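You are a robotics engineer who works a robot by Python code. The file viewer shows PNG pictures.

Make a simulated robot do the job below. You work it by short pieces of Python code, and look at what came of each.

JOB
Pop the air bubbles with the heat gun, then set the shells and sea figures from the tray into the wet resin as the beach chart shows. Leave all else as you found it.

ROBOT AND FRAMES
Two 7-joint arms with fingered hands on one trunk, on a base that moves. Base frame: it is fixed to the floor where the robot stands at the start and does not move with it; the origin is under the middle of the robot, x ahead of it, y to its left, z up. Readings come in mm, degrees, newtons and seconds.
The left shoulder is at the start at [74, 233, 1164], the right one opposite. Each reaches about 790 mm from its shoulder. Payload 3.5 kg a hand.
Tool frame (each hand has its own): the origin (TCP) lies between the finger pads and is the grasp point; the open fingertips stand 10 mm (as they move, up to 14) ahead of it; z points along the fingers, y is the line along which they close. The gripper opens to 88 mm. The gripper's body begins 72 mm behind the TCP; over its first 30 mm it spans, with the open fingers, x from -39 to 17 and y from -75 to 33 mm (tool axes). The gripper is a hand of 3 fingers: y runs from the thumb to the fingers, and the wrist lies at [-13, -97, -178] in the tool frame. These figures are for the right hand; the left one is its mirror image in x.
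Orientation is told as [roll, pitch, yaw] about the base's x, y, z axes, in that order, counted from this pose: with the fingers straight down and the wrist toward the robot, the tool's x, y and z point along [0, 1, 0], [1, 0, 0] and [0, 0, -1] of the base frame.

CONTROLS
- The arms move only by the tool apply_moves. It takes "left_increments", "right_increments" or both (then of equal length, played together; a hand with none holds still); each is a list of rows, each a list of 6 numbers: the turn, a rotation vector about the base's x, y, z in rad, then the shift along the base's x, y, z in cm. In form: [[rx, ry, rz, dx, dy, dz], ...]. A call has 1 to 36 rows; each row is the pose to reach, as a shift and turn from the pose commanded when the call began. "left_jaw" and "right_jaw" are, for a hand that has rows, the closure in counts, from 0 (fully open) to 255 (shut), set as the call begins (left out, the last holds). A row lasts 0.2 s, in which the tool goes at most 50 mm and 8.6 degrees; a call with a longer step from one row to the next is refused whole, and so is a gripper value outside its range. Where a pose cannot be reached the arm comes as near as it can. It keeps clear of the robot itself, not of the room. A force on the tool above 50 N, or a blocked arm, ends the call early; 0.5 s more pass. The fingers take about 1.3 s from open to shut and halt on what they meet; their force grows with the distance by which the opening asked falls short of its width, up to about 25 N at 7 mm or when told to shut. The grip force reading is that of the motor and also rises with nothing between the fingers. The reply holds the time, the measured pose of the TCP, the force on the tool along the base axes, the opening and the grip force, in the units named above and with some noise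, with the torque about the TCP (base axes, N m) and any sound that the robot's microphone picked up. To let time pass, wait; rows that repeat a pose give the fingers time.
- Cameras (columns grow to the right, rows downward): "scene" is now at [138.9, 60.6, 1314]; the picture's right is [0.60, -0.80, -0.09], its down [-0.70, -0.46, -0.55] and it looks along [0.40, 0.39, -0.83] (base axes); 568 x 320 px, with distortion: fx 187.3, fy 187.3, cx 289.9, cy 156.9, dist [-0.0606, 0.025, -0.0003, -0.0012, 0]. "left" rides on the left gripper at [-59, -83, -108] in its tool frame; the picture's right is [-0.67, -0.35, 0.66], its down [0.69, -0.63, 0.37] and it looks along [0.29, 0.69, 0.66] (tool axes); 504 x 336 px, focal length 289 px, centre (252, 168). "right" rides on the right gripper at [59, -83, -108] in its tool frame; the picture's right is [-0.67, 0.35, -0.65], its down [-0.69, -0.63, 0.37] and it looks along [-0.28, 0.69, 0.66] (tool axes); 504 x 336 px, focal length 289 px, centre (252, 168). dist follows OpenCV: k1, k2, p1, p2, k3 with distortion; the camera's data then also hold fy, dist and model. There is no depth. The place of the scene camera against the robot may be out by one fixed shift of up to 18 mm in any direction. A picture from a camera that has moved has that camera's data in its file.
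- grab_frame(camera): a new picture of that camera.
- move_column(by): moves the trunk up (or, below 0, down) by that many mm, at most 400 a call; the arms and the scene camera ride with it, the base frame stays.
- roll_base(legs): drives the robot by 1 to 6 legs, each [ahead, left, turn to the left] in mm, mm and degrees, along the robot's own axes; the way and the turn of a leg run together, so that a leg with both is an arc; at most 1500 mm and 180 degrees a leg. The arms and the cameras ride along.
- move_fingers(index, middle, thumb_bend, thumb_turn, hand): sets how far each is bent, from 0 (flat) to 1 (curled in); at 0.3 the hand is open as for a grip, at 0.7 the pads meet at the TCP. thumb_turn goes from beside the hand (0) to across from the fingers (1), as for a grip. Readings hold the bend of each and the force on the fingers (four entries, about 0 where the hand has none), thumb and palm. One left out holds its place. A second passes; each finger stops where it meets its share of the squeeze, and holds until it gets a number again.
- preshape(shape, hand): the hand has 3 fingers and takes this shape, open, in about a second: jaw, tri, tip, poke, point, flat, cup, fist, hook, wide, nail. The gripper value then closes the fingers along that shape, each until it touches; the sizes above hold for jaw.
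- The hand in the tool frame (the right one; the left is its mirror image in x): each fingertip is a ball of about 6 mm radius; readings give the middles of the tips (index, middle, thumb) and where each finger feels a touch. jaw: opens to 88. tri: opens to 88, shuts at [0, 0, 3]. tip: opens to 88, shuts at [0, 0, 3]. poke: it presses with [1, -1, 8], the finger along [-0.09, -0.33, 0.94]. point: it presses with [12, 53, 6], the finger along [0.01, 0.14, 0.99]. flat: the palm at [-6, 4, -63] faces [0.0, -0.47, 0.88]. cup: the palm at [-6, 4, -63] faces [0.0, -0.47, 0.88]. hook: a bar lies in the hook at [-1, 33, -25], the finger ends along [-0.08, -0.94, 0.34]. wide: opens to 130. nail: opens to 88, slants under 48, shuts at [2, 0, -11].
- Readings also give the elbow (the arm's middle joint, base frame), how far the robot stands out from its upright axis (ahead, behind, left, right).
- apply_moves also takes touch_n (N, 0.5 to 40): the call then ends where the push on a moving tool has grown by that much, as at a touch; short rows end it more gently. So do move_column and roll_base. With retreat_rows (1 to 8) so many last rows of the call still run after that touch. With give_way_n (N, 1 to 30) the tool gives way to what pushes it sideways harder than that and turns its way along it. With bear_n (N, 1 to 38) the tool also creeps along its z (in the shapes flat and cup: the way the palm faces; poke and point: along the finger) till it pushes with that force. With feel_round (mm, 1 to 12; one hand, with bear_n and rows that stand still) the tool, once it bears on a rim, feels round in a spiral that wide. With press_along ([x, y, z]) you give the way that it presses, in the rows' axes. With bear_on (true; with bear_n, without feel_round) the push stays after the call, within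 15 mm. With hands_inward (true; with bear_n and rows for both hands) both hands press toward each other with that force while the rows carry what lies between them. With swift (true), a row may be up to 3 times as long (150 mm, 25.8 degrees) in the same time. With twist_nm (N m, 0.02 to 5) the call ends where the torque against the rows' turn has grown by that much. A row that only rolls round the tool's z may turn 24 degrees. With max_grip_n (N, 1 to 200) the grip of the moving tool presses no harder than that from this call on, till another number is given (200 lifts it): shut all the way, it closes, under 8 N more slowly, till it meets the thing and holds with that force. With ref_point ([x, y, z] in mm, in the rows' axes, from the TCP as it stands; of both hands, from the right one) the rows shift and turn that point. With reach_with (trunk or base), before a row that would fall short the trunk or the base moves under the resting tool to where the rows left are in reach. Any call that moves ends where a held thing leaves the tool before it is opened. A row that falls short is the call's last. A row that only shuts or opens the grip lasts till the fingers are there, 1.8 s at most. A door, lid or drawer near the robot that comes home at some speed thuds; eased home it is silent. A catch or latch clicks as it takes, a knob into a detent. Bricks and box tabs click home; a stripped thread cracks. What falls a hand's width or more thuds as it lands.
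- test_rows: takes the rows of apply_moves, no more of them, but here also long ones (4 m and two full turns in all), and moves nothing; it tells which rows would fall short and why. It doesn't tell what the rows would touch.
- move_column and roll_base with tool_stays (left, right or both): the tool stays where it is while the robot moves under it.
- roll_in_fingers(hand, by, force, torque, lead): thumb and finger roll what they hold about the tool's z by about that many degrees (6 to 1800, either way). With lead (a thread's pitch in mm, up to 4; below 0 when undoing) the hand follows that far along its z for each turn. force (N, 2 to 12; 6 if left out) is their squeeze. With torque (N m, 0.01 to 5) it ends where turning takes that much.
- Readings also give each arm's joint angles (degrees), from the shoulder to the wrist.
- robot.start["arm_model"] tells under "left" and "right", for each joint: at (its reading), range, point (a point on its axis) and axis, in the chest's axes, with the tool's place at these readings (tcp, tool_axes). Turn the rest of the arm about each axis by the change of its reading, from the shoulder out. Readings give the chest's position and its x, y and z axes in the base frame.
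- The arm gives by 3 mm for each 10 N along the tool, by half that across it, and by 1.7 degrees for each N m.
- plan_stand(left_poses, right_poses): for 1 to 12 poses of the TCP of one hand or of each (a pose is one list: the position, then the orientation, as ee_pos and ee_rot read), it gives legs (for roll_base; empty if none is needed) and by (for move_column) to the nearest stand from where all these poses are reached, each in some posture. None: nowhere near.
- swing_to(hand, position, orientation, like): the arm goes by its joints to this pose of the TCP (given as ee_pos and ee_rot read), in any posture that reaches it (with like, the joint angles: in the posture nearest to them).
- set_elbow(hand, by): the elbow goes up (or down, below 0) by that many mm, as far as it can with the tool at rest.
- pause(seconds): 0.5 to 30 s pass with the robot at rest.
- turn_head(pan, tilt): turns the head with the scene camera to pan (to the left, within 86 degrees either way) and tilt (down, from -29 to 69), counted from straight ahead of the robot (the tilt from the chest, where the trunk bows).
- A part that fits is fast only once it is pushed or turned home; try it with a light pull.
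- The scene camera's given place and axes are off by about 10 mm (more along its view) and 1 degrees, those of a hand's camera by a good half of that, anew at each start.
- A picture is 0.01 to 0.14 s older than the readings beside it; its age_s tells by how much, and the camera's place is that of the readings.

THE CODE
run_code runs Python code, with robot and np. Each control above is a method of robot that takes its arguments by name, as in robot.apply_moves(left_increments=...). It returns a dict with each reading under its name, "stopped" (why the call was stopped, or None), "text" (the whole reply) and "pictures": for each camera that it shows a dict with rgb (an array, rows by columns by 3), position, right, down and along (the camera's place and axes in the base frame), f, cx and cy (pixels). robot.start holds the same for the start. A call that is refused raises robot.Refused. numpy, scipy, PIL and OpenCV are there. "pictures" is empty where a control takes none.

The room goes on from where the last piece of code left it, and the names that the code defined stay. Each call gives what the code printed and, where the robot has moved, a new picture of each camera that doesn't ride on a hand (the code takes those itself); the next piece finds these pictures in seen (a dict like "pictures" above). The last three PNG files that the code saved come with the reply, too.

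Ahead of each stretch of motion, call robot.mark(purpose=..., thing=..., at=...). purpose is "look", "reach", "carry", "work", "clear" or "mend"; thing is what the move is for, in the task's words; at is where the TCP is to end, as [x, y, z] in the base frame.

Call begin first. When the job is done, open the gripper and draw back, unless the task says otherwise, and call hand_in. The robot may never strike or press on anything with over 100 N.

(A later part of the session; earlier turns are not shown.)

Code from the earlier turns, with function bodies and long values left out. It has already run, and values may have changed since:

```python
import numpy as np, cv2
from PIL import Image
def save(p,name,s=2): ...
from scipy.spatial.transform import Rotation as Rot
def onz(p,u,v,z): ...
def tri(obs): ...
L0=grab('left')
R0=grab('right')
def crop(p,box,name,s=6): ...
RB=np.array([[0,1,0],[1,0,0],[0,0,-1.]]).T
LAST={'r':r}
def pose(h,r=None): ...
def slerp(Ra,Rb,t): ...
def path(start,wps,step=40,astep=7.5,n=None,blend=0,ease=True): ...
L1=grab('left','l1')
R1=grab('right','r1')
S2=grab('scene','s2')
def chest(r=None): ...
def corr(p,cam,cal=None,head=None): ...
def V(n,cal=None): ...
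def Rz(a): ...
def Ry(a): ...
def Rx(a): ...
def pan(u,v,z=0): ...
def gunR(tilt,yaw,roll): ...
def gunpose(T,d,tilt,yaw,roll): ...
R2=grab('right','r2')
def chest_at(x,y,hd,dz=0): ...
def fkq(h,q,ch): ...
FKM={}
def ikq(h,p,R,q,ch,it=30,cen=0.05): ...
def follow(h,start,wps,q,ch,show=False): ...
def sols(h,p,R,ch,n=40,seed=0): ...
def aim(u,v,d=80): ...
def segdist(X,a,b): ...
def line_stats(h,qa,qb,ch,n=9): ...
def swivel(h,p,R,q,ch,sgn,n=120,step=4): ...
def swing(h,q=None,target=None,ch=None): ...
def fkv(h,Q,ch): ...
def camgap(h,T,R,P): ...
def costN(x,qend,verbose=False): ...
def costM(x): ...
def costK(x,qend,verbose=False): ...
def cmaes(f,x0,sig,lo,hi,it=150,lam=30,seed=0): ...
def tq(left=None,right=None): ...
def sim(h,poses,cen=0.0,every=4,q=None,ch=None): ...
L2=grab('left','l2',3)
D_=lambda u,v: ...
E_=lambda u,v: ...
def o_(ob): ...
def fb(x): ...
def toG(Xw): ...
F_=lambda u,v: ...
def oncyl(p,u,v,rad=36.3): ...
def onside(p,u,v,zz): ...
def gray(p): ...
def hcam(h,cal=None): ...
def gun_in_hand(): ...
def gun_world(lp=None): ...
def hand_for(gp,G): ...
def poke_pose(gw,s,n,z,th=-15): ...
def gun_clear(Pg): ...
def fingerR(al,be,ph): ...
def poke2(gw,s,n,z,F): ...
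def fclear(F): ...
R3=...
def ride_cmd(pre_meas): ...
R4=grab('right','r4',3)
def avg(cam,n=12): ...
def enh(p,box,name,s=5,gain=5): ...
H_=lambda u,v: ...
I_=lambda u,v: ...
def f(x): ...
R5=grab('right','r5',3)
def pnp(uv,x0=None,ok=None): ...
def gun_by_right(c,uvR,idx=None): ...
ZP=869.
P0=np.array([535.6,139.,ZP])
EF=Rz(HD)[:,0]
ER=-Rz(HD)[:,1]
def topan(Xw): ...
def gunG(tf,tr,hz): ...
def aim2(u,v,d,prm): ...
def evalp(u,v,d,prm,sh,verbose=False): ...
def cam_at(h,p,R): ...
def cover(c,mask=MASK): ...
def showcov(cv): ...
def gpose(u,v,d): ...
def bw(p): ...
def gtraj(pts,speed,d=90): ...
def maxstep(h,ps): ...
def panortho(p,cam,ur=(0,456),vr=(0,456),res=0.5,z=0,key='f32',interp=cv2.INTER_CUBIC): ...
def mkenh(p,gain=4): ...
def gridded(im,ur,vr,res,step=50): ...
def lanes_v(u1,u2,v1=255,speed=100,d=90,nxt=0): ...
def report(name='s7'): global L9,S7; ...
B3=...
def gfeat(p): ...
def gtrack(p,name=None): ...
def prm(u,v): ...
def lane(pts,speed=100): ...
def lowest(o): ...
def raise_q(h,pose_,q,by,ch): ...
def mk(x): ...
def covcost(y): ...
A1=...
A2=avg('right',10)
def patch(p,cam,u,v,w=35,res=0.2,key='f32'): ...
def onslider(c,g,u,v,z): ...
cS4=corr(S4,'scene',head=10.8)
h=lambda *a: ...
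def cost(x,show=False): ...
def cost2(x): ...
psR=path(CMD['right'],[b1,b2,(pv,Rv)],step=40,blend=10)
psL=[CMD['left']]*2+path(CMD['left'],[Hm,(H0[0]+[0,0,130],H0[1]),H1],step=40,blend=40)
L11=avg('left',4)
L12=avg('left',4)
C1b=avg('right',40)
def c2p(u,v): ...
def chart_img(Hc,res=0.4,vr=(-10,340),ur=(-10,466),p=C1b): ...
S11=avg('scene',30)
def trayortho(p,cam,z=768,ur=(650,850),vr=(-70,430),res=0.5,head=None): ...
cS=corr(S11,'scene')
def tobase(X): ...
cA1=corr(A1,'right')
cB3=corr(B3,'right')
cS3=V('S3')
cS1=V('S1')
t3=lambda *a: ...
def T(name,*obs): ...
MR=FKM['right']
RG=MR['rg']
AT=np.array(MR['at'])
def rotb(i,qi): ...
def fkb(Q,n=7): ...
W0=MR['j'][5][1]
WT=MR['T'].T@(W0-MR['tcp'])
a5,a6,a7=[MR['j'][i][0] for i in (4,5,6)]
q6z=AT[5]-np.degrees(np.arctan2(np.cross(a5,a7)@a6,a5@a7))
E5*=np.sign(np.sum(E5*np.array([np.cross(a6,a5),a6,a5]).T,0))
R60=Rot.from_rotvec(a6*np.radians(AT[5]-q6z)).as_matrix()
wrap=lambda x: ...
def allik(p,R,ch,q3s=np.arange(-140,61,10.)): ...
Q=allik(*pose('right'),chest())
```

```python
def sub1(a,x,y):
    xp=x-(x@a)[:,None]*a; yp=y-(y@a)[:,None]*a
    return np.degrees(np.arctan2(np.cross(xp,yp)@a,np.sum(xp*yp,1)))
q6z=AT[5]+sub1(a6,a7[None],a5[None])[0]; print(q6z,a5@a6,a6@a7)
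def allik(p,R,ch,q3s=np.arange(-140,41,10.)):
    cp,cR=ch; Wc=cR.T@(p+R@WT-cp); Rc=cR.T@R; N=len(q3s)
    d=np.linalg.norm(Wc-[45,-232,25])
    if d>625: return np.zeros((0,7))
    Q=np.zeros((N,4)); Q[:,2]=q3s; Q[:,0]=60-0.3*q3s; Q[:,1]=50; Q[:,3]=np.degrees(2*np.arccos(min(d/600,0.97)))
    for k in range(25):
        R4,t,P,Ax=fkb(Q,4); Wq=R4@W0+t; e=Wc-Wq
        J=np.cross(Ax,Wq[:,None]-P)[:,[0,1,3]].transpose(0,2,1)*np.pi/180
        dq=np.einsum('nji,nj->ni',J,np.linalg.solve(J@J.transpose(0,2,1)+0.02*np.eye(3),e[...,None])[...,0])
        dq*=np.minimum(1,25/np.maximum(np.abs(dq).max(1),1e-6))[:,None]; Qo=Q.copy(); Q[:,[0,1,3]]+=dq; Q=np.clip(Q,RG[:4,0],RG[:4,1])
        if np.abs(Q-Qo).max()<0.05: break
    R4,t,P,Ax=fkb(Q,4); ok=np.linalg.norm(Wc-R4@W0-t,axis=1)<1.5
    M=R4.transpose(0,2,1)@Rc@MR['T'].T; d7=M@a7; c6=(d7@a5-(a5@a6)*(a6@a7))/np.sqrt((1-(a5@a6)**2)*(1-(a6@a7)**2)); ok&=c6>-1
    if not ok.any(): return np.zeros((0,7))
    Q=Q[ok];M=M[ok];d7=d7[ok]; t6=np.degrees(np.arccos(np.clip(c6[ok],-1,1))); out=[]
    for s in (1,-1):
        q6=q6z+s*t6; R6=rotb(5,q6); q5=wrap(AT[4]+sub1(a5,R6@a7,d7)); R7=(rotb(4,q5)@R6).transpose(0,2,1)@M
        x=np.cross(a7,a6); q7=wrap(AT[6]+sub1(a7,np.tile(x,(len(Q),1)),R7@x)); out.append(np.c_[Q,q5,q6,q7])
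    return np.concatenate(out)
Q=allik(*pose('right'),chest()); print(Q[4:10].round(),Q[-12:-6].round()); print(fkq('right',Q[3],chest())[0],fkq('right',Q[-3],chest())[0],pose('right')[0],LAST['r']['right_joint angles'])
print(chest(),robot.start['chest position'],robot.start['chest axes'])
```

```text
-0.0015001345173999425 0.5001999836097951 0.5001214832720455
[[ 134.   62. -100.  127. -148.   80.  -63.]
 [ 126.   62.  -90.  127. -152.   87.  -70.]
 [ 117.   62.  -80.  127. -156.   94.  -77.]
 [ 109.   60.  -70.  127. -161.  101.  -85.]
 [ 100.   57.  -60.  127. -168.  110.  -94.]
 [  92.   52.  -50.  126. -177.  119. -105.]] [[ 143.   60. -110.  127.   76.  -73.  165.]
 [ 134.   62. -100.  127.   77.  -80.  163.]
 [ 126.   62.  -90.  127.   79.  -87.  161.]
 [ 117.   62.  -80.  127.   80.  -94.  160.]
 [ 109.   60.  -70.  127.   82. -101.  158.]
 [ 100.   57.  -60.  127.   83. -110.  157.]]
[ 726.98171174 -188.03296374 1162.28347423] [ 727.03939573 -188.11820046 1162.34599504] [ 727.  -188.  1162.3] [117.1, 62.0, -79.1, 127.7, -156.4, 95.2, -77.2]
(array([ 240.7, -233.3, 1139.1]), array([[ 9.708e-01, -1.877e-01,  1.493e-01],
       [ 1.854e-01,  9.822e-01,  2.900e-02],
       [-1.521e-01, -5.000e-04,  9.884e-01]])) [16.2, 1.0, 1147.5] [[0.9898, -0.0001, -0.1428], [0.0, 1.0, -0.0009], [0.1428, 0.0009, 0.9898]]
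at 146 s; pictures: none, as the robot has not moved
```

```python
def stand(u,v,hd,dz=0):
    """base at panel (u,v), heading hd from panel's away axis"""
    b=pan(u,v,0); H=10.7+hd; R=Rz(H)@Ry(8.6-0.083*dz)
    return np.array([b[0],b[1],1139.5+dz])+Rz(H)@[17.5-0.42*dz,2,0],R
PM=np.array([ER,EF,[0,0,1]])
def toP(X): return (X-[P0[0],P0[1],0])@PM.T   # u,v,absolute z
def segd(X,a,b):
    a=np.array(a,float);b=np.array(b,float); t=np.clip(((X-a)@(b-a))/((b-a)@(b-a)),0,1); return np.linalg.norm(X-a-t[...,None]*(b-a),axis=-1)
def cyld(X,u,v,r,top): 
    dr=np.hypot(X[...,0]-u,X[...,1]-v)-r; dz=X[...,2]-top; return np.where((dr>0)&(dz>0),np.hypot(dr,dz),np.maximum(dr,dz))
def obst(X,each=False):
    d=dict(bottle=np.minimum(np.minimum(cyld(X,570,-3,38,895),cyld(X,570,-3,20,960)),segd(X,(553,-28,968),(590,42,972))-22),
      cup=cyld(X,558,340,47,880),roll=cyld(X,1100,116,70,1050),box=cyld(X,970,-32,120,870),cups=np.minimum(cyld(X,947,509,55,890),cyld(X,1050,480,55,890)),jar=cyld(X,368,-85,36,855),
      panel=np.linalg.norm(np.maximum(0,np.stack([np.abs(X[...,0]-228)-228,np.abs(X[...,1]-228)-228,X[...,2]-869],-1)),axis=-1),
      chart=np.linalg.norm(np.maximum(0,np.stack([np.abs(X[...,0]-215)-212,475+0.33*np.clip(X[...,2]-877,0,290)-X[...,1],X[...,2]-1165],-1)),axis=-1))
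    return d if each else np.min(list(d.values()),0)
HS=np.array([[59,-83,-108,27],[30,-70,-120,20],[-8,-40,-100,38],[-5,-10,-75,30],[0,22,-50,22],[0,-38,-50,20]],float)
def spheres(Q,ch):
    cp,cR=ch; R,t,P,Ax=fkb(Q); S=P[:,1];E=P[:,3];W=P[:,5]
    pts=[S+(E-S)*f for f in (0,.25,.5,.75,1)]+[E+(W-E)*f for f in (.2,.4,.6,.8,1)]+[W+28*Ax[:,5],W-28*Ax[:,5],W+55*Ax[:,6]]
    rad=[70,65,65,65,65,55,50,47,45,52,42,42,44]
    tcp=R@MR['tcp']+t; Rt=R@MR['T']
    for s in HS: pts.append(tcp+Rt@s[:3]); rad.append(s[3])
    return toP(np.stack(pts,1)@cR.T+cp),np.array(rad,float)
def clear(Q,ch):
    X,rad=spheres(np.atleast_2d(Q),ch); return (obst(X)-rad).min(1)
def tp(u,v,z,psi,tilt=0,pitch=0): 
    p=pan(u,v,0); p[2]=z; return p,Rz(10.7+psi)@RB@Ry(tilt)@Rx(pitch)
def feas(pose_,ch,fam,mar=6,cl=15):
    Q=allik(*pose_,ch)
    if not len(Q): return Q
    Q=Q[(Q[:,5]*fam>0)]; ok=((Q-RG[:,0]>mar)&(RG[:,1]-Q>mar))[:,[0,1,2,4,5,6]].all(1)&(Q[:,3]>12)&(Q[:,3]<141); Q=Q[ok]
    return Q[clear(Q,ch)>cl] if len(Q) else Q
IT=dict(f1=((711,-12,85),(378,197,1)),f2=((728,37,42),(328,247,-21)),glass=((773,1,3),(268,93,47)),boat=((770,50,263),(154,276,1)),
 ta=((721,123,92),(197,113,91)),purple=((772,120,60),(416,112,30)),dollar=((727,194,0),(187,36,0)),ostar=((779,198,0),(377,43,0)),tb=((730,261,272),(268,167,66)),scallop=((783,253,0),(43,36,0)),
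 grey=((737,331,82),(342,98,-30)),rstar=((790,327,0),(112,78,0)),pfish=((741,398,91),(72,207,197)),black=((782,392,0),(42,112,60)),tc=((745,469,84),(167,192,120)),white=((797,466,60),(302,36,90)))
PS=np.arange(-180,180,15)
def row_(u,v,z,ch,tilt=0):
    out=['','']
    for psi in PS:
        Q=allik(*tp(u,v,z,psi,tilt),ch)
        if len(Q):
            ok=((Q-RG[:,0]>6)&(RG[:,1]-Q>6))[:,[0,1,2,4,5,6]].all(1)&(Q[:,3]>12)&(Q[:,3]<141)&(clear(Q,ch)>15)
        for i,f in enumerate((1,-1)):
            n=int((ok&(Q[:,5]*f>0)).sum()) if len(Q) else 0; out[i]+=('%x'%min(n,15) if n else '.')
    return out[0]+' '+out[1]
def show(ch):
    print('shoulder',toP(ch[1]@MR['j'][1][1]+ch[0]).round()); print(' '*8,'-180  -90   0     90    '*1)
    for k,(a,b) in IT.items(): print('%-8s'%k,row_(a[0],a[1],768,ch),' | ',row_(b[0],b[1],878,ch))
import time; t0=time.time(); show(stand(313,-376,0,0)); print(time.time()-t0)
show(stand(440,-405,40,-40))
```

```text
shoulder [ 543. -302. 1161.]
         -180  -90   0     90    
f1       b6.........118cfffff.edc b3.........fffffdcba.aab  |  .....76776669996aaaaa... .....5235999a99998755...
f2       a99........14affff...dcb aaa........fffffa9...878  |  ........bc867a93abd..... ........ffaa9a9898c.....
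glass    ba9899a4211.6d.......... bbbba.6dffffff..........  |  a8766666655556878389989a 4221.2433259989898775456
boat     a99889.7222.8a........ba 9ba97..effffff........67  |  ........................ ........................
ta       98887......18affffffef.a 88883.....ffffffedecbe.8  |  ........679966866388bc.. ........13bb98888888bc..
purple   .999bbba84299cfff....... .a86.2fefffffffab.......  |  887766665566568719999999 ....4553119a9a9998765432
dollar   ....1776888b99fff....... ....168aefffffffe.......  |  a.....3444464567767788bb 6.....242128797797887797
ostar    .....7aba8bc8fff........ .....cffffffffff........  |  888776665545422864999888 1...355432.57aaaa8876532
tb       ........789c2ff......... ........befffff.........  |  .......9aa8668a82989e... ........3ca998a9a867d...
scallop  .......89abaaf.......... .......dffffff..........  |  .............35663b9.... .............57998a7....
grey     ........................ ........................  |  987766665556668879888888 11..2444314999a988654432
rstar    ........................ ........................  |  ..........25667873bcd... ..........3799baa9bba...
pfish    ........................ ........................  |  ........................ ........................
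black    ........................ ........................  |  ..............67.9...... ..............7987......
tc       ........................ ........................  |  ..........4797866ce..... ..........5bcdcbbdd.....
white    ........................ ........................  |  888776665555553675998888 21...343421.789999875543
7.424679279327393
shoulder [ 557. -186. 1118.]
         -180  -90   0     90    
f1       c............3ccaccc.cbc c............111.244.238  |  99877776666679cd9eedcba9 .....575412abccdeeea631.
f2       ced........1bbccbc...dcd bed........244338c...326  |  96556666666779bb.bbaa9ab 332..25412999abbbb853233
glass    cbccccb1...baa.......... aabcccc2...966..........  |  999877666665556899.a9999 1.....25442.78899aa97542
boat     cccccc.71.abba........cd acccc..8776765........13  |  ..........ff99ba3cf..... ..........fffdcbccf.....
ta       ffffff.....2abccbddeffff fffff1....59755cbcb84124  |  ba876666666766788819999a 4221...43323988889876444
purple   feeffdde7..9cbccb...ffff 4edfa1.2266678ccb...5232  |  baa988776654...bf.ffeedc ....3677772....bffffda62
dollar   feeeeeeffa..4bdceeffffff 6beea2.2fedc97dceee86523  |  ab9877666666555688738999 4111...24332388888876654
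ostar    feeeeffffc.2acdeffffffff 5bc8313ffcc97edeffeba643  |  a9998877665........ddccb 4....566777.......dddba7
tb       8bb.2cf.fff52cfffffff... 17a84.3.ffffd6fffccbc...  |  a987666666666789a3a99999 111...4442188999aa975321
scallop  .ccceffffed1ceffffff.... .88524fffffc7ffffecd....  |  ..........aba977882ceff. ..........4becbbbbbbeff.
grey     ..........fffffff....... ....4af...fffdccc.......  |  999987776655435bc93ccba9 .....267654.99bbccccb852
rstar    .....bdeffffcffff....... .....ffffffffeeee.......  |  c......6666777679819bcec 9......24235aa99998789ba
pfish    ........cdff4ff......... .......9effffed.........  |  ...........ff8af7dfe.... ...........fffffffff....
black    .......bcefebf.......... .......bfffffe..........  |  ...........cca8895fff... ...........fffeccefff...
tc       ........................ ........................  |  ........9a876789919acff. ........37aa999999769ee.
white    ........................ ........................  |  999987766665542.8a6baa99 3.....365553.721aabb9864
at 146 s; pictures: none, as the robot has not moved
```

```python
cS0=V('S0'); cS5=V('S5')
print('S0',[toP(onz(cS0,*h(u,v),3))[:2].round().tolist() for u,v in [(463,332),(500,380),(530,420),(545,450),(578,487)]])
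print('S11',[toP(onz(cS,*t3(u,v),3))[:2].round().tolist() for u,v in [(300,550),(450,620),(620,672),(650,700),(690,745),(740,790)]])
print('S5',[toP(onz(cS5,*h(u,v),3))[:2].round().tolist() for u,v in [(457,462),(462,490),(470,508),(487,533)]])
print('line',[toP(onz(cS0,*h(u,v),3))[:2].round().tolist() for u,v in [(738,420),(700,555)]],[toP(onz(cS3,*h(u,v),3))[:2].round().tolist() for u,v in [(550,592),(553,640)]])
print('start base',toP(np.zeros(3)))
Image.fromarray(np.vstack([np.hstack([L0['rgb'],R0['rgb'],L1['rgb']]),np.hstack([R1['rgb'],L2['rgb'],R2['rgb']]),np.hstack([R3['rgb'],R4['rgb'],R5['rgb']])])).save('a.png')
```

```text
S0 [[-889.0, 52.0], [-624.0, -68.0], [-438.0, -155.0], [-338.0, -224.0], [-183.0, -283.0]]
S11 [[-1485.0, -83.0], [-920.0, -118.0], [-428.0, -96.0], [-329.0, -130.0], [-197.0, -186.0], [-57.0, -232.0]]
S5 [[-260.0, -83.0], [-203.0, -158.0], [-153.0, -199.0], [-70.0, -247.0]]
line [[227.0, 142.0], [227.0, -300.0]] [[231.0, -41.0], [222.0, -151.0]]
start base [  37.14013952 -552.09507337    0.        ]
at 146 s; pictures: a.png
```

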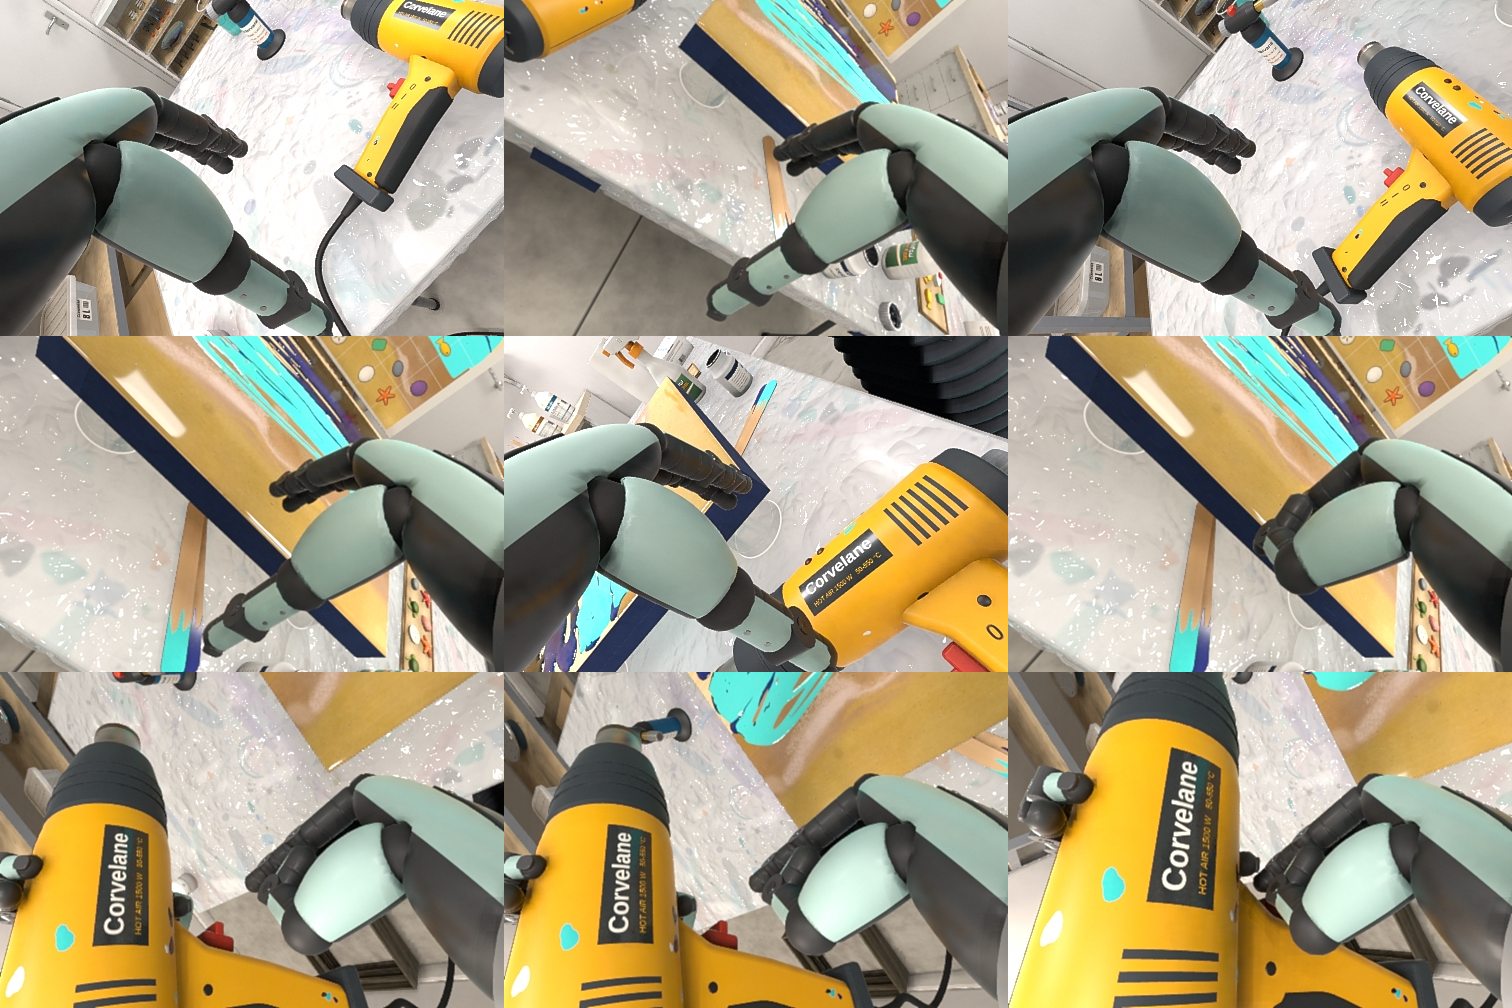

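```python
BEL=np.array([[203,12],[208,-80],[193,-138],[174,-160],[151,-181],[118,-197],[35,-197],[-100,-190]],float)
def vmax(hd,gap=22): return -150-gap-np.max(BEL[:,0]*np.cos(np.radians(hd))-BEL[:,1]*np.sin(np.radians(hd)))
for hd,us,dz in ((55,600,-20),(75,620,0),(90,620,0)):
    v=vmax(hd); u=us-(231*np.cos(np.radians(hd))-75*np.sin(np.radians(hd))); print(hd,round(u),round(v)); show(stand(u,v,hd,dz))
```

```text
55 529 -407
shoulder [ 593. -170. 1139.]
         -180  -90   0     90    
f1       d..............caabc.cdc b1.............1...1.124  |  bb988877776679dfe2ffedcc .....58763.bcdeffffd8532
f2       ccd..........bcbaa...cdd 7dd..........11......223  |  b..56777777789cdaeddcbbd 3..2.254319abccdeeb85445
glass    ddccdd2.....aa.......... 7accde2.....aa..........  |  aaa9877766655557bb5bbaaa 2.....376531499abbbb9654
boat     dcccec.2213bba........cd 5accdd.e825cc9........12  |  ...........fd8cc2df..... ...........fffdddcf.....
ta       fdffff....1ccbbccbcdeefe 3dfff1....645346cbcdd531  |  cb9766667766667899.aaabc 74231..4532399999aa87566
purple   ecdeeedc11.bbbcac...edff 1addcce788968acac...ed33  |  dcba998876553..9fddffffe 3...47888861e43ffddffe86
dollar   fffffdffc6..ccccdcffffff 48ffe1111.25559cdceef734  |  bca977666666655689819aaa 5511...25432399999987755
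ostar    fffefcddc..7bbccceffffff 47d531.112456bccceffec73  |  cbaa99877654.....2cdeeed 75..35777777.....2eeeeda
tb       fee9cef.fe7.6ddfffffffff 66b962..ffea77dffffdcb96  |  ca9777767666668bb8cbbaab 311...4653179aabbcc97434
scallop  fffffffcde.1dcedffffffff 67a53..efc958dedfffedcb8  |  ...........fdb98ab6fff.. ...........ffffffeffff..
grey     ...91.....fe4ffffff..... ....15f...fffffffee.....  |  baaa987776654314dd2eedcb 3....2777651.bcddeeeda75
rstar    ....fffffff1ffffff...... ....5dfffffefffffe......  |  .........99ca777992bdfff .........45afbaaaab9befe
pfish    ......b.ffffffff........ ......cfffffffee........  |  ............ed9d7ee..... ............fffffff.....
black    ......ceffffefff........ ......fffffffffe........  |  ............fd8be6fff... ............ffffffffe...
tc       ..........f9f........... ..........fff...........  |  .........ffb788aa.acdf.. .........9ffcbaaaa88ae..
white    ........................ ........................  |  aaaa9877766555311ba1cbba 43....467663.3abccccca86
75 633 -393
shoulder [ 620. -151. 1161.]
         -180  -90   0     90    
f1       c..............5aaaa.cce 11.............126aa.cc5  |  edcba9999889acffedffffff 1....79a84.cffffeee74443
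f2       edc...........aaaa...bcc 28d...........51......11  |  d...88888889aceff1fffeef 5....3753.6ddeffffe96558
glass    cbccd1.......a.......... 1.dceb.......9..........  |  ccca988777666778ddbeeddc 43....3777622dddeeeed975
boat     cbdccd.3....aa........ac 117cce.c....aa.........1  |  ...........feaac.ff..... ...........fffedddf.....
ta       effedc....1cbbbaaaacccce 22ded9....fdcbca6..11112  |  dc....7777876679bc5cccdf 88....145434ccbbbccb9778
purple   cdcdcccd124bbaaaa...accb 12.3bddcdecccaaaa....11.  |  ffedcbaa99981....8addeff 42..8aaaacc31fbfcdcb8523
dollar   ffffffddc...bbbcacccefff 333642..8bdeccbcaccceffa  |  ddba877777867687aca.bbcc 76411..366534ccbdcbba876
ostar    fffeeeddd..bbaaaaacceeff 4542121.cdcccaaaaacceed8  |  eddcba99876641....e7ffff 97756888888a31...9edfffc
tb       fffffdf.ec..bbbcceefffff 656653..3138cbccceeffddb  |  eca988777777779cec2eeddd 5321..4754.5bcddeeec9655
scallop  ffffffdcc6.bbaaaccefffff 646422.1.5bccaaaccdfeedc  |  ............ffa8cd4fff.. ............ffffffffff..
grey     ..ff1.....e.eedeffff.... ..9746b...12eeeeffee....  |  ddcca99887876511afeffffe 43...4888a941ffffffffe96
rstar    ...ffefffe.ccbcefff..... ...42bffff2ecccefff.....  |  ..........fff879bb3deff. ..........afffdccccbafe.
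pfish    .....e21fffbfffff....... .....dfffffffffff.......  |  .............eac7ef..... .............ffffff.....
black    .....ffffffdfffff....... .....effffffffffe.......  |  .............eb9e4ff.... .............fffffff....
tc       ........ffffbf.......... ........ffffff..........  |  .........ffc78abc3cdef.. .........effedcccca9ad..
white    .........fffdf.......... .........fffff..........  |  ccbba988776666321be6eedd 653...57887622ceeffeeda8
90 695 -369
shoulder [ 621. -139. 1161.]
         -180  -90   0     90    
f1       c6..............9999.aac c...............2379.aac  |  fffddcccccdeebb879ccccff 2....9ccc5..ecdbbba75232
f2       bcb...........a999...aaa b11...........963....aaa  |  fda9999aaabcefecc3dfffff 5432.3884.4fffeddb524346
glass    aabbc........8.......... aa.bc........8..........  |  eedca9998887789beff1fffe 43....3998611efefffffa64
boat     aabbbd......39........9a a115bd......39........9a  |  ...........eeace5ff..... ...........fffeefde.....
ta       cbbddc....2bbaa99999aaaa 1.1193....eccaa9971.....  |  fdb..7777778789bdeaeeeef 876..1.56432ccddeeeeb867
purple   aacbbbbc11baa9999...99aa a.111bbbcccaa9999......7  |  dffffedddddea3...579acbc 11..bddddde1.4..99787631
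dollar   ceecdddcd1.baaa999aaaacc 1222211cccccaaa999aaa521  |  eecb987777777778add3ddde 67411..376622dddcdddca87
ostar    cccbbbbb7.2aa9999999aaac 1511b.1bbcaaa9999999a4.1  |  fffeedcba9975.....49cdde 24439aaaaabb8....1bba964
tb       fffffdc.bb.6aaaaaaacceff 5454211.1ccbaaaaaaaccdfc  |  feca999888899bdfff1fffff 4311..598512deffffff6544
scallop  ffeddbbbb..aa99999aaceef 34423ba.ccaaa99999aacdd7  |  ............fec8cd1fff.. ............ffffffffff..
grey     .fff..2....7aaaaacfff... .96639d...ccaaaaaceee...  |  ffeecbbaa99a93.2.79bdcff 32...5aaabb51ffedccc8322
rstar    .fffffddb61aaaaaacff.... .77528ce7caaaaaaacdd....  |  ..........fff889bc7deff. ..........7effeddddcade.
pfish    .....f.1ff9accceff...... .....8ffff7ccccefe......  |  .............ebbb7f..... .............ffffff.....
black    .....ffffd4ccbcef....... .....ceffebccccee.......  |  .............ecad8ff.... .............fffffff....
tc       ........fffffff......... ........fffffff.........  |  .........ffc89bceaeeff.. .........8ffedddeed99c..
white    ........ffffdf.......... ........dfffff..........  |  eeddcba99878763119feffff 553...6899aa42ffffffffd8
at 146 s; pictures: none, as the robot has not moved
```

```python
def ctrl(h,poses,q,ch,w=None,lim=0.0,sub=3,start=None,home=None,kh=0):
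    q=np.array(q,float); rg=FKM[h]['rg']; mid=rg.mean(1); half=(rg[:,1]-rg[:,0])/2; out=[]
    w=np.ones(7) if w is None else np.array(w,float)
    a,B,P,Ax=fkq(h,q,ch); prev=(a,B)
    for (p1,R1) in poses:
        for s in range(1,sub+1):
            p=prev[0]+(p1-prev[0])*s/sub; R=slerp(prev[1],R1,s/sub)
            for it in range(2):
                a,B,P,Ax=fkq(h,q,ch); e=np.r_[p-a,Rot.from_matrix(R@B.T).as_rotvec()*200]
                J=np.vstack([np.cross(Ax,a-P).T,Ax.T*200])*np.pi/180
                Wd=w/(1+lim*((q-mid)/half)**10); free=np.ones(7,bool)
                for tr in range(3):
                    W=np.diag(Wd*free); Jp=W@J.T@np.linalg.inv(J@W@J.T+0.02*np.eye(6)); dq=Jp@e
                    if home is not None and it==0: dq+=(np.eye(7)-Jp@J)@(kh*(home-q)*free)
                    bad=free&(((q+dq>rg[:,1]-1)&(dq>0))|((q+dq<rg[:,0]+1)&(dq<0)))
                    if not bad.any(): break
                    free&=~bad
                q=np.clip(q+dq*min(1,15/np.abs(dq).max()),rg[:,0]+.5,rg[:,1]-.5)
        prev=(p1,R1); a,B,P,Ax=fkq(h,q,ch)
        out.append((q.copy(),np.linalg.norm(np.r_[p1-a,Rot.from_matrix(R1@B.T).as_rotvec()*200]),P))
    return out
ch=chest()
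DATA=[('right',[84.3,18.1,-45.7,108.4,-134.5,72.8,-19.3],psR,[117.1,62.2,-79.0,127.8,-156.3,95.2,-77.3]),
('left',[104.3,102.2,-114.9,125.2,63.2,67.6,53.5],psL,[87.1,92.4,-119.0,85.9,-38.7,82.1,37.6]),
('left',[87.1,92.4,-119.0,85.9,-38.7,82.1,37.6],None,[81.2,72.1,-121.9,63.2,-48.5,101.4,32.9]),
('right',[80.8,25.4,-43.9,116.1,-129.6,76.8,-22.5],None,[83.3,17.9,-46.7,111.2,-137.0,73.3,-17.0])]
for w,lim in ((None,0),(None,30),([1,1,1,1,3,3,3],0),([.5,.5,1,1,2,2,2],0)):
    print(w,lim)
    for h_,q0,ps,q1 in DATA:
        e=fkq(h_,q1,ch)[:2]; ps=(list(ps[:-1])+[e]) if ps else path(fkq(h_,q0,ch)[:2],[e])
        o=ctrl(h_,ps,q0,ch,w,lim); print('  ',(o[-1][0]-q1).round(),(o[-1][2][3]-fkq(h_,q1,ch)[2][3]).round())
```

```text
None 0
   [ 0.  0. -0.  0.  0. -0.  0.] [-1.  0.  1.]
   [ 1. -0. -1. -0.  1. -0. -0.] [ 1. -0.  1.]
   [ 1. -0. -2. -0.  1. -0. -0.] [ 2. -1.  1.]
   [-0. -0.  0. -0. -0.  0. -0.] [-0.  0. -1.]
None 30
   [ 14.   1. -16.   0.   7. -12.  11.] [-27.   6.  46.]
   [-2.  0.  2.  0. -1.  0.  1.] [-2.  1. -2.]
   [-1.  0.  1.  0. -1.  0.  0.] [-2.  1. -1.]
   [ 2.  2. -2.  0.  2. -3.  3.] [ 4. -5. 13.]
[1, 1, 1, 1, 3, 3, 3] 0
   [-11.  -3.  12.  -0.  -7.   9. -10.] [ 18.   2. -39.]
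   [ 2. -0. -3. -0.  1. -0. -1.] [ 3. -1.  3.]
   [-0.  0.  1.  0. -1.  0.  0.] [-1.  0. -1.]
   [ 0.  0. -0.  0.  0. -0.  0.] [ 0. -1.  1.]
[0.5, 0.5, 1, 1, 2, 2, 2] 0
   [-10.  -2.  12.  -0.  -6.   9.  -9.] [ 17.   2. -37.]
   [ 5. -1. -7. -0.  3. -1. -2.] [ 7. -3.  7.]
   [-0.  0.  0.  0. -0. -0.  0.] [-0.  0. -0.]
   [ 1.  1. -1.  0.  1. -1.  1.] [ 1. -2.  4.]
at 146 s; pictures: none, as the robot has not moved
```

```python
import os; print(os.cpu_count())
JA=[MR['j'][i] for i in range(7)]
def cross(a,b): return np.stack([a[...,1]*b[...,2]-a[...,2]*b[...,1],a[...,2]*b[...,0]-a[...,0]*b[...,2],a[...,0]*b[...,1]-a[...,1]*b[...,0]],-1)
def stepb(Q,pc,Rc):
    R,t,P,Ax=fkb(Q); a=R@MR['tcp']+t; E=Rc@(R@MR['T']).transpose(0,2,1)
    w=0.5*np.stack([E[:,2,1]-E[:,1,2],E[:,0,2]-E[:,2,0],E[:,1,0]-E[:,0,1]],1)
    e=np.c_[pc-a,w*200]; J=np.concatenate([cross(Ax,a[:,None]-P),Ax*200],2).transpose(0,2,1)*np.pi/180
    return np.einsum('nji,nj->ni',J,np.linalg.solve(J@J.transpose(0,2,1)+0.01*np.eye(6),e[...,None])[...,0]),np.linalg.norm(e,axis=1)
def Rzb(a):
    a=np.radians(a); c,s=np.cos(a),np.sin(a); o=np.zeros(a.shape+(3,3)); o[...,0,0]=c;o[...,0,1]=-s;o[...,1,0]=s;o[...,1,1]=c;o[...,2,2]=1; return o
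def Ryb(a):
    a=np.radians(a); c,s=np.cos(a),np.sin(a); o=np.zeros(a.shape+(3,3)); o[...,0,0]=c;o[...,0,2]=s;o[...,2,0]=-s;o[...,2,2]=c;o[...,1,1]=1; return o
def x2pose(X):  # X[...,5]: u,v,z,psi,tilt
    return X[...,:3]@PM+[P0[0],P0[1],0], Rzb(X[...,3]+10.7)@RB@Ryb(X[...,4])
from scipy.interpolate import BSpline
def basis(nc,n,k=3):
    kn=np.r_[[0]*k,np.linspace(0,1,nc-k+1),[1]*k]; return BSpline(kn,np.eye(nc),k)(np.linspace(0,1,n))
def ctrlpts(A,B,vc,zc):
    """A: tray pose, B: panel pose (N,5); control points tray->panel"""
    N=len(A); C=np.zeros((N,8,5)); C[:,0]=A; C[:,1]=A; C[:,1,2]+=40; C[:,7]=B; C[:,6]=B; C[:,6,2]+=32
    C[:,2]=A; C[:,2,2]=np.maximum(zc-60,900); C[:,2,1]+=0.25*(vc-A[:,1])
    C[:,3,0]=650; C[:,3,1]=vc+0.15*np.maximum(0,A[:,1]-vc); C[:,3,2]=zc
    C[:,4,0]=0.5*(650+B[:,0])-10; C[:,4,1]=vc+0.25*(B[:,1]-vc); C[:,4,2]=zc
    C[:,5]=B; C[:,5,2]+=75; C[:,5,:2]+=0.08*(C[:,4,:2]-B[:,:2])
    for i,f in ((2,0.08),(3,0.36),(4,0.70),(5,0.98)): C[:,i,3:]=A[:,3:]+f*(B[:,3:]-A[:,3:])
    return C
TORSO=np.array([[0,0,-20,150],[0,0,-170,150],[60,0,220,125],[0,0,-330,200]],float)
def simb(Q,X,ch):
    """X (N,n,5). returns end Q and metrics"""
    cp,cR=ch; p,R=x2pose(X); pc=(p-cp)@cR; Rc=cR.T@R; N,n=X.shape[:2]; Q=Q.copy()
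    mar=np.full(N,99.); cl=np.full(N,999.); err=np.zeros(N); jm=np.zeros(N); rowsn=np.zeros(N); q6=np.full(N,99.); selfc=np.full(N,999.); ez=np.full(N,9999.)
    tor=toP(TORSO[:,:3]@cR.T+cp)
    for i in range(1,n):
        Q0=Q; d1,_=stepb(Q,pc[:,i],Rc[:,i]); d1*=np.minimum(1,30/np.abs(d1).max(1))[:,None]
        d2,e=stepb(Q+d1,pc[:,i],Rc[:,i]); Q=Q+d1+d2*np.minimum(1,15/np.abs(d2).max(1))[:,None]; err=np.maximum(err,e)
        m=np.minimum(Q-RG[:,0],RG[:,1]-Q); m[:,3]=np.minimum(Q[:,3]-10,RG[3,1]+5-Q[:,3]); mar=np.minimum(mar,m.min(1)); q6=np.minimum(q6,np.abs(Q[:,5]))
        dq=np.abs(Q-Q0).max(1); st=np.maximum(np.linalg.norm(X[:,i,:3]-X[:,i-1,:3],axis=1)/45,np.hypot(X[:,i,3]-X[:,i-1,3],X[:,i,4]-X[:,i-1,4])/8)
        jm=np.maximum(jm,dq/np.maximum(st,0.3)); rowsn+=np.maximum(st,dq/14)
        if i%2==0 or i==n-1:
            S,rad=spheres(Q,ch); d=obst(S[:,:-2])-rad[:-2]; cl=np.minimum(cl,d.min(1))
            dd=obst(np.concatenate([S[:,-2:],X[:,i:i+1,:3]],1),True); dd.pop('panel'); cl=np.minimum(cl,np.min(list(dd.values()),0).min(1)-25)
            selfc=np.minimum(selfc,(np.linalg.norm(S[:,4:,None]-tor,axis=-1)-rad[4:,None]-TORSO[:,3]).min((1,2))); ez=np.minimum(ez,S[:,4,2])
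    return Q,dict(mar=mar,cl=cl,err=err,jm=jm,rows=rowsn,q6=q6,selfc=selfc,ez=ez)
def mcost(m):
    c=m['rows']+0.02*np.maximum(0,55-m['cl'])**2+0.08*np.maximum(0,14-m['mar'])**2+0.02*np.maximum(0,m['jm']-16)**2+0.005*np.maximum(0,40-m['selfc'])**2
    return np.where((m['mar']<3)|(m['cl']<22)|(m['err']>25)|(m['jm']>45),1e4,c)
BS=basis(8,25)
ch=stand(633,-393,75,0); A=np.array([[737,331,770,0,0.]]); B=np.array([[342,98,878,-20,0.]])
X=BS@ctrlpts(A,B,200,980); print(X[0,::2].round())
Q=allik(*tp(*A[0,:4]),ch); t0=time.time(); Qe,m=simb(Q,np.repeat(X,len(Q),0),ch); print(time.time()-t0); print(np.c_[Q,Qe,mcost(m),m['cl'],m['mar'],m['selfc']].round().astype(int))
```

```text
2
[[737. 331. 770.   0.   0.]
 [736. 323. 825.  -0.   0.]
 [729. 304. 882.  -2.   0.]
 [709. 277. 927.  -3.   0.]
 [675. 247. 956.  -5.   0.]
 [626. 220. 972.  -8.   0.]
 [567. 197. 978. -11.   0.]
 [504. 175. 977. -13.   0.]
 [444. 150. 969. -16.   0.]
 [395. 126. 957. -18.   0.]
 [362. 109. 939. -19.   0.]
 [346. 100. 913. -20.   0.]
 [342.  98. 878. -20.   0.]]
0.2065136432647705
[[   55   111  -140    94   141    27    12   -59   227   -38   110   249
    -37    55 10000    54   -88    26]
 [   44   111  -130    94   141    27    12   -57   225   -36   111   245
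    -34    57 10000    54   -81    23]
 [   34   111  -120    95   142    28    12   -55   223   -33   111   239
    -32    60 10000    54   -76    20]
 [   24   111  -110    95   142    28    12   -53   220   -30   111   231
    -29    65 10000    54   -73    20]
 [   14   111  -100    95   143    28    12   -51   217   -27   111   223
    -26    70 10000    54   -70    21]
 [    4   111   -90    95   143    28    12   -50   214   -24   111   213
    -24    77 10000    54   -67    22]
 [   -6   111   -80    95   144    28    12   -49   212   -21   111   203
    -23    85 10000    54   -65    25]
 [  -16   111   -70    95   144    28    13   -47   209   -19   111   193
    -22    94 10000    54   -62    29]
 [  -26   111   -60    95   144    28    13   -46   206   -17   111   182
    -22   103 10000    54   -59    34]
 [  -36   111   -50    94   145    28    13   -46   203   -14   111   171
    -23   113 10000    54   -56    42]
 [  -46   111   -40    94   145    28    13   -45   200   -11   111   159
    -24   124 10000    54   -53    52]
 [  -66   111   -20    92   146    28    14   -43   189    -4   111   135
    -33   146 10000    54   -44    71]
 [  -66    74    20    92  -155    31   -91  -118   138   112   109  -168
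    131   -84 10000    54   -52   281]
 [  -56    58    30    93  -152    44  -122   -97   137    87   109  -151
    116   -71 10000    54   -31   281]
 [  -46    45    40    94  -156    57  -144   -78   139    63   110  -137
    104   -61 10000    54   -12   266]
 [   55   111  -140    94   -25   -27  -154   -60   228   -40   110    53
     39  -146 10000    54   -81    27]
 [   44   111  -130    94   -25   -27  -154   -58   226   -37   110    49
     36  -142 10000    54   -79    23]
 [   34   111  -120    95   -25   -28  -154   -56   224   -34   111    45
     33  -138 10000    54   -77    20]
 [   24   111  -110    95   -24   -28  -154   -53   221   -30   111    38
     29  -132 10000    54   -74    20]
 [   14   111  -100    95   -23   -28  -154   -52   218   -27   111    31
     27  -124 10000    54   -71    21]
 [    4   111   -90    95   -23   -28  -154   -50   215   -24   111    22
     24  -116 10000    54   -68    22]
 [   -6   111   -80    95   -22   -28  -153   -49   212   -22   111    13
     23  -108 10000    54   -65    24]
 [  -16   111   -70    95   -22   -28  -153   -48   209   -19   111     3
     22   -99 10000    54   -62    28]
 [  -26   111   -60    95   -21   -28  -153   -47   207   -17   111    -7
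     22   -90 10000    54   -60    33]
 [  -36   111   -50    94   -21   -28  -153   -46   204   -15   111   -17
     22   -81 10000    54   -57    39]
 [  -46   111   -40    94   -21   -28  -153   -45   201   -13   111   -29
     24   -72 10000    54   -54    47]
 [  -66   111   -20    92   -20   -28  -152   -44   194    -7   111   -51
     29   -56 10000    54   -47    70]
 [  -66    74    20    92    41   -31   105  -123   139   117   110   107
   -134   192 10000    54   -57   269]
 [  -56    58    30    93    51   -44    81  -104   137    95   109   106
   -121   188 10000    54   -38   269]
 [  -46    45    40    94    54   -57    66   -89   137    77   109   107
   -111   186 10000    54   -23   265]]
at 146 s; pictures: none, as the robot has not moved
```

```python
TGT=dict(fA=(328,247,-21),fB=(378,197,1),t1=(167,192,120),t2=(268,167,66),t3=(197,113,91))
SRC=dict(f1=(711,-12,85),f2=(728,37,42),glass=(773,1,3),boat=(770,50,263),ta=(721,123,92),purple=(772,120,75),dollar=(727,194,0),ostar=(779,198,179),tb=(730,261,272),scallop=(783,253,90),
 grey=(737,331,82),rstar=(790,327,89),pfish=(741,398,91),black=(782,392,0),tc=(745,469,84),white=(797,466,70))
TGT.update(glass=(268,93,47),boat=(154,276,1),purple=(416,112,30),dollar=(187,36,0),ostar=(377,43,46),scallop=(43,36,115),grey=(342,98,-30),rstar=(112,78,4),pfish=(72,207,197),black=(42,112,60),white=(302,36,90))
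def options(k):
    u,v,h_=SRC[k]; out=[]
    tg={'f':['fA','fB'],'t':['t1','t2','t3']}.get(k[0],[k]) if len(k)==2 else [k]
    if k in('f1','f2','pfish','boat'): gs=[0,180]; sym=360
    elif k in('ta','tb','tc'): gs=[-90,90,0,180]; sym=360
    elif k in('grey','black'): gs=[0,180]; sym=180
    elif k=='glass': gs=[0,90,180,270]; sym=180
    elif k in('ostar','rstar'): gs=[-90+72*i for i in range(5)]; sym=72
    elif k=='dollar': gs=range(0,360,30); sym=30
    else: gs=range(0,360,45); sym=180
    tl=[0]
    if k in('tc','white','pfish','black','rstar','grey'): tl=[0,-25,25]
    for t in tg:
        for g_ in gs:
            a=wrap(h_+g_); d0=wrap(TGT[t][2]-h_)
            for d in sorted({d0+sym*i for i in range(-6,7) if abs(d0+sym*i)<=(190 if sym>=180 else 110)}):
                for ti in tl: out.append((t,(u,v,770,a,ti),(TGT[t][0],TGT[t][1],878,a+d,ti)))
    return out
def valid(Q): return ((Q-RG[:,0]>4)&(RG[:,1]-Q>4)).all(1)&(Q[:,3]>12)
def score(ch,ks,show=True):
    res={}
    for k in ks:
        Qs=[];Xs=[];Is=[]; op=options(k); cache={}
        for i,(t,A,B) in enumerate(op):
            if A not in cache:
                Q=allik(*tp(*A),ch,np.arange(-130,31,20.)); Q=Q[valid(Q)] if len(Q) else Q; cache[A]=Q[clear(Q,ch)>22] if len(Q) else Q
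            Q=cache[A]
            p,R=tp(*B)
            if not len(Q) or np.linalg.norm(ch[1].T@(p+R@WT-ch[0])-[45,-232,25])>600: continue
            X=BS@ctrlpts(np.array([A],float),np.array([B],float),210,975); Qs.append(Q); Xs.append(np.repeat(X,len(Q),0)); Is+=[i]*len(Q)
        if not Qs: res[k]=None; continue
        Q=np.concatenate(Qs); Qe,m=simb(Q,np.concatenate(Xs),ch); c=mcost(m); Is=np.array(Is); res[k]={}
        for f in (1,-1):
            cc=np.where(Q[:,5]*f>0,c,1e4); j=cc.argmin()
            if cc[j]<1e4: res[k][f]=(round(cc[j]),int((cc<cc[j]+15).sum()),op[Is[j]][0],round(op[Is[j]][1][3]),round(op[Is[j]][2][3]),op[Is[j]][1][4],int(Q[j,2]),round(m['cl'][j]),round(m['mar'][j]))
    if show:
        print('shoulder',toP(ch[1]@MR['j'][1][1]+ch[0]).round())
        for k in ks: print(' ',k,res[k])
    return res
def stand2(hd,us,dz=0): return us-(231*np.cos(np.radians(hd))-(75-0.5*dz)*np.sin(np.radians(hd))),vmax(hd),hd,dz
t0=time.time()
for st in ((313,-376,0,0),stand2(35,620,-40),stand2(50,640,-20)):
    print(np.round(st)); score(stand(*st),list(SRC)); print(time.time()-t0)
```

```text
[ 313 -376    0    0]
shoulder [ 543. -302. 1161.]
  f1 {}
  f2 {-1: (18, 2, 'fA', 42, -21, 0, -50, 44, 36)}
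  glass {1: (17, 5, 'glass', -177, -133, 0, -110, 54, 16), -1: (25, 3, 'glass', 3, 47, 0, -90, 49, 32)}
  boat None
  ta {1: (15, 8, 't2', 92, 66, 0, -110, 54, 24), -1: (22, 5, 't2', 92, 66, 0, -50, 37, 11)}
  purple {1: (13, 19, 'purple', -105, -150, 0, -110, 52, 21), -1: (16, 6, 'purple', 30, -15, 0, -50, 47, 31)}
  dollar {1: (17, 78, 'dollar', -90, -60, 0, -110, 54, 15), -1: (17, 55, 'dollar', 30, 60, 0, -90, 54, 23)}
  ostar {1: (14, 10, 'ostar', -55, -116, 0, -110, 54, 26), -1: (14, 8, 'ostar', 17, 28, 0, -90, 54, 18)}
  tb None
  scallop {-1: (21, 3, 'scallop', 0, 25, 0, -70, 54, 13)}
  grey None
  rstar None
  pfish None
  black None
  tc None
  white None
2.125216245651245
[ 485. -409.   35.  -40.]
shoulder [ 621. -201. 1118.]
  f1 {}
  f2 {}
  glass {1: (17, 1, 'glass', -177, -133, 0, -130, 54, 13)}
  boat None
  ta {1: (15, 4, 't2', -178, -204, 0, -130, 54, 17), -1: (36, 2, 't1', 2, 30, 0, -130, 25, 11)}
  purple {1: (13, 16, 'purple', -150, -195, 0, -130, 54, 17), -1: (26, 3, 'purple', -15, 120, 0, -130, 46, 7)}
  dollar {1: (17, 110, 'dollar', -90, -90, 0, -130, 54, 15), -1: (18, 20, 'dollar', 0, 30, 0, -130, 54, 16)}
  ostar {1: (14, 25, 'ostar', 161, 172, 0, -110, 54, 31), -1: (16, 6, 'ostar', -127, -44, 0, -110, 54, 10)}
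  tb {1: (21, 6, 't2', -178, -24, 0, -110, 54, 24), -1: (53, 1, 't2', 2, 156, 0, -70, 27, 4)}
  scallop {1: (21, 7, 'scallop', 90, 115, 0, -110, 54, 26), -1: (23, 3, 'scallop', 0, 25, 0, -110, 54, 18)}
  grey {1: (15, 9, 'grey', 82, 150, -25, -90, 49, 26), -1: (21, 3, 'grey', -98, -30, 25, -110, 45, 6)}
  rstar {1: (20, 15, 'rstar', -73, -14, 0, -110, 54, 16), -1: (20, 9, 'rstar', -1, 58, 0, -110, 54, 23)}
  pfish None
  black {1: (22, 2, 'black', 0, 60, -25, -130, 49, 13), -1: (21, 7, 'black', 0, 60, 0, -90, 54, 27)}
  tc None
  white {1: (24, 2, 'white', -65, -45, 25, -110, 45, 8)}
6.35020637512207
[ 557. -408.   50.  -20.]
shoulder [ 641. -178. 1139.]
  f1 {}
  f2 {}
  glass {1: (17, 2, 'glass', -177, -133, 0, -130, 54, 13)}
  boat None
  ta {1: (15, 5, 't2', -178, -204, 0, -110, 54, 29)}
  purple {1: (13, 13, 'purple', -150, -195, 0, -130, 54, 19)}
  dollar {1: (17, 74, 'dollar', 120, 180, 0, -130, 54, 18), -1: (18, 8, 'dollar', -120, -30, 0, -110, 54, 12)}
  ostar {1: (14, 16, 'ostar', 161, 172, 0, -130, 54, 17), -1: (16, 2, 'ostar', -127, -44, 0, -110, 54, 10)}
  tb {1: (21, 6, 't2', -178, -24, 0, -110, 54, 21), -1: (27, 2, 't2', 2, 156, 0, -50, 44, 8)}
  scallop {1: (21, 5, 'scallop', 90, 115, 0, -110, 54, 17)}
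  grey {1: (14, 8, 'grey', 82, 150, 0, -110, 54, 25)}
  rstar {1: (20, 6, 'rstar', 71, 130, 0, -110, 54, 21), -1: (20, 3, 'rstar', -1, 58, -25, -110, 49, 17)}
  pfish None
  black {1: (24, 2, 'black', 0, 60, 0, -110, 54, 8), -1: (22, 5, 'black', 0, 60, 0, -110, 54, 14)}
  tc {-1: (19, 2, 't3', -6, 1, 0, -90, 54, 21)}
  white {1: (28, 1, 'white', -20, 0, 0, -110, 54, 6), -1: (22, 1, 'white', 25, 45, -25, -90, 49, 12)}
10.627447128295898
at 146 s; pictures: none, as the robot has not moved
```

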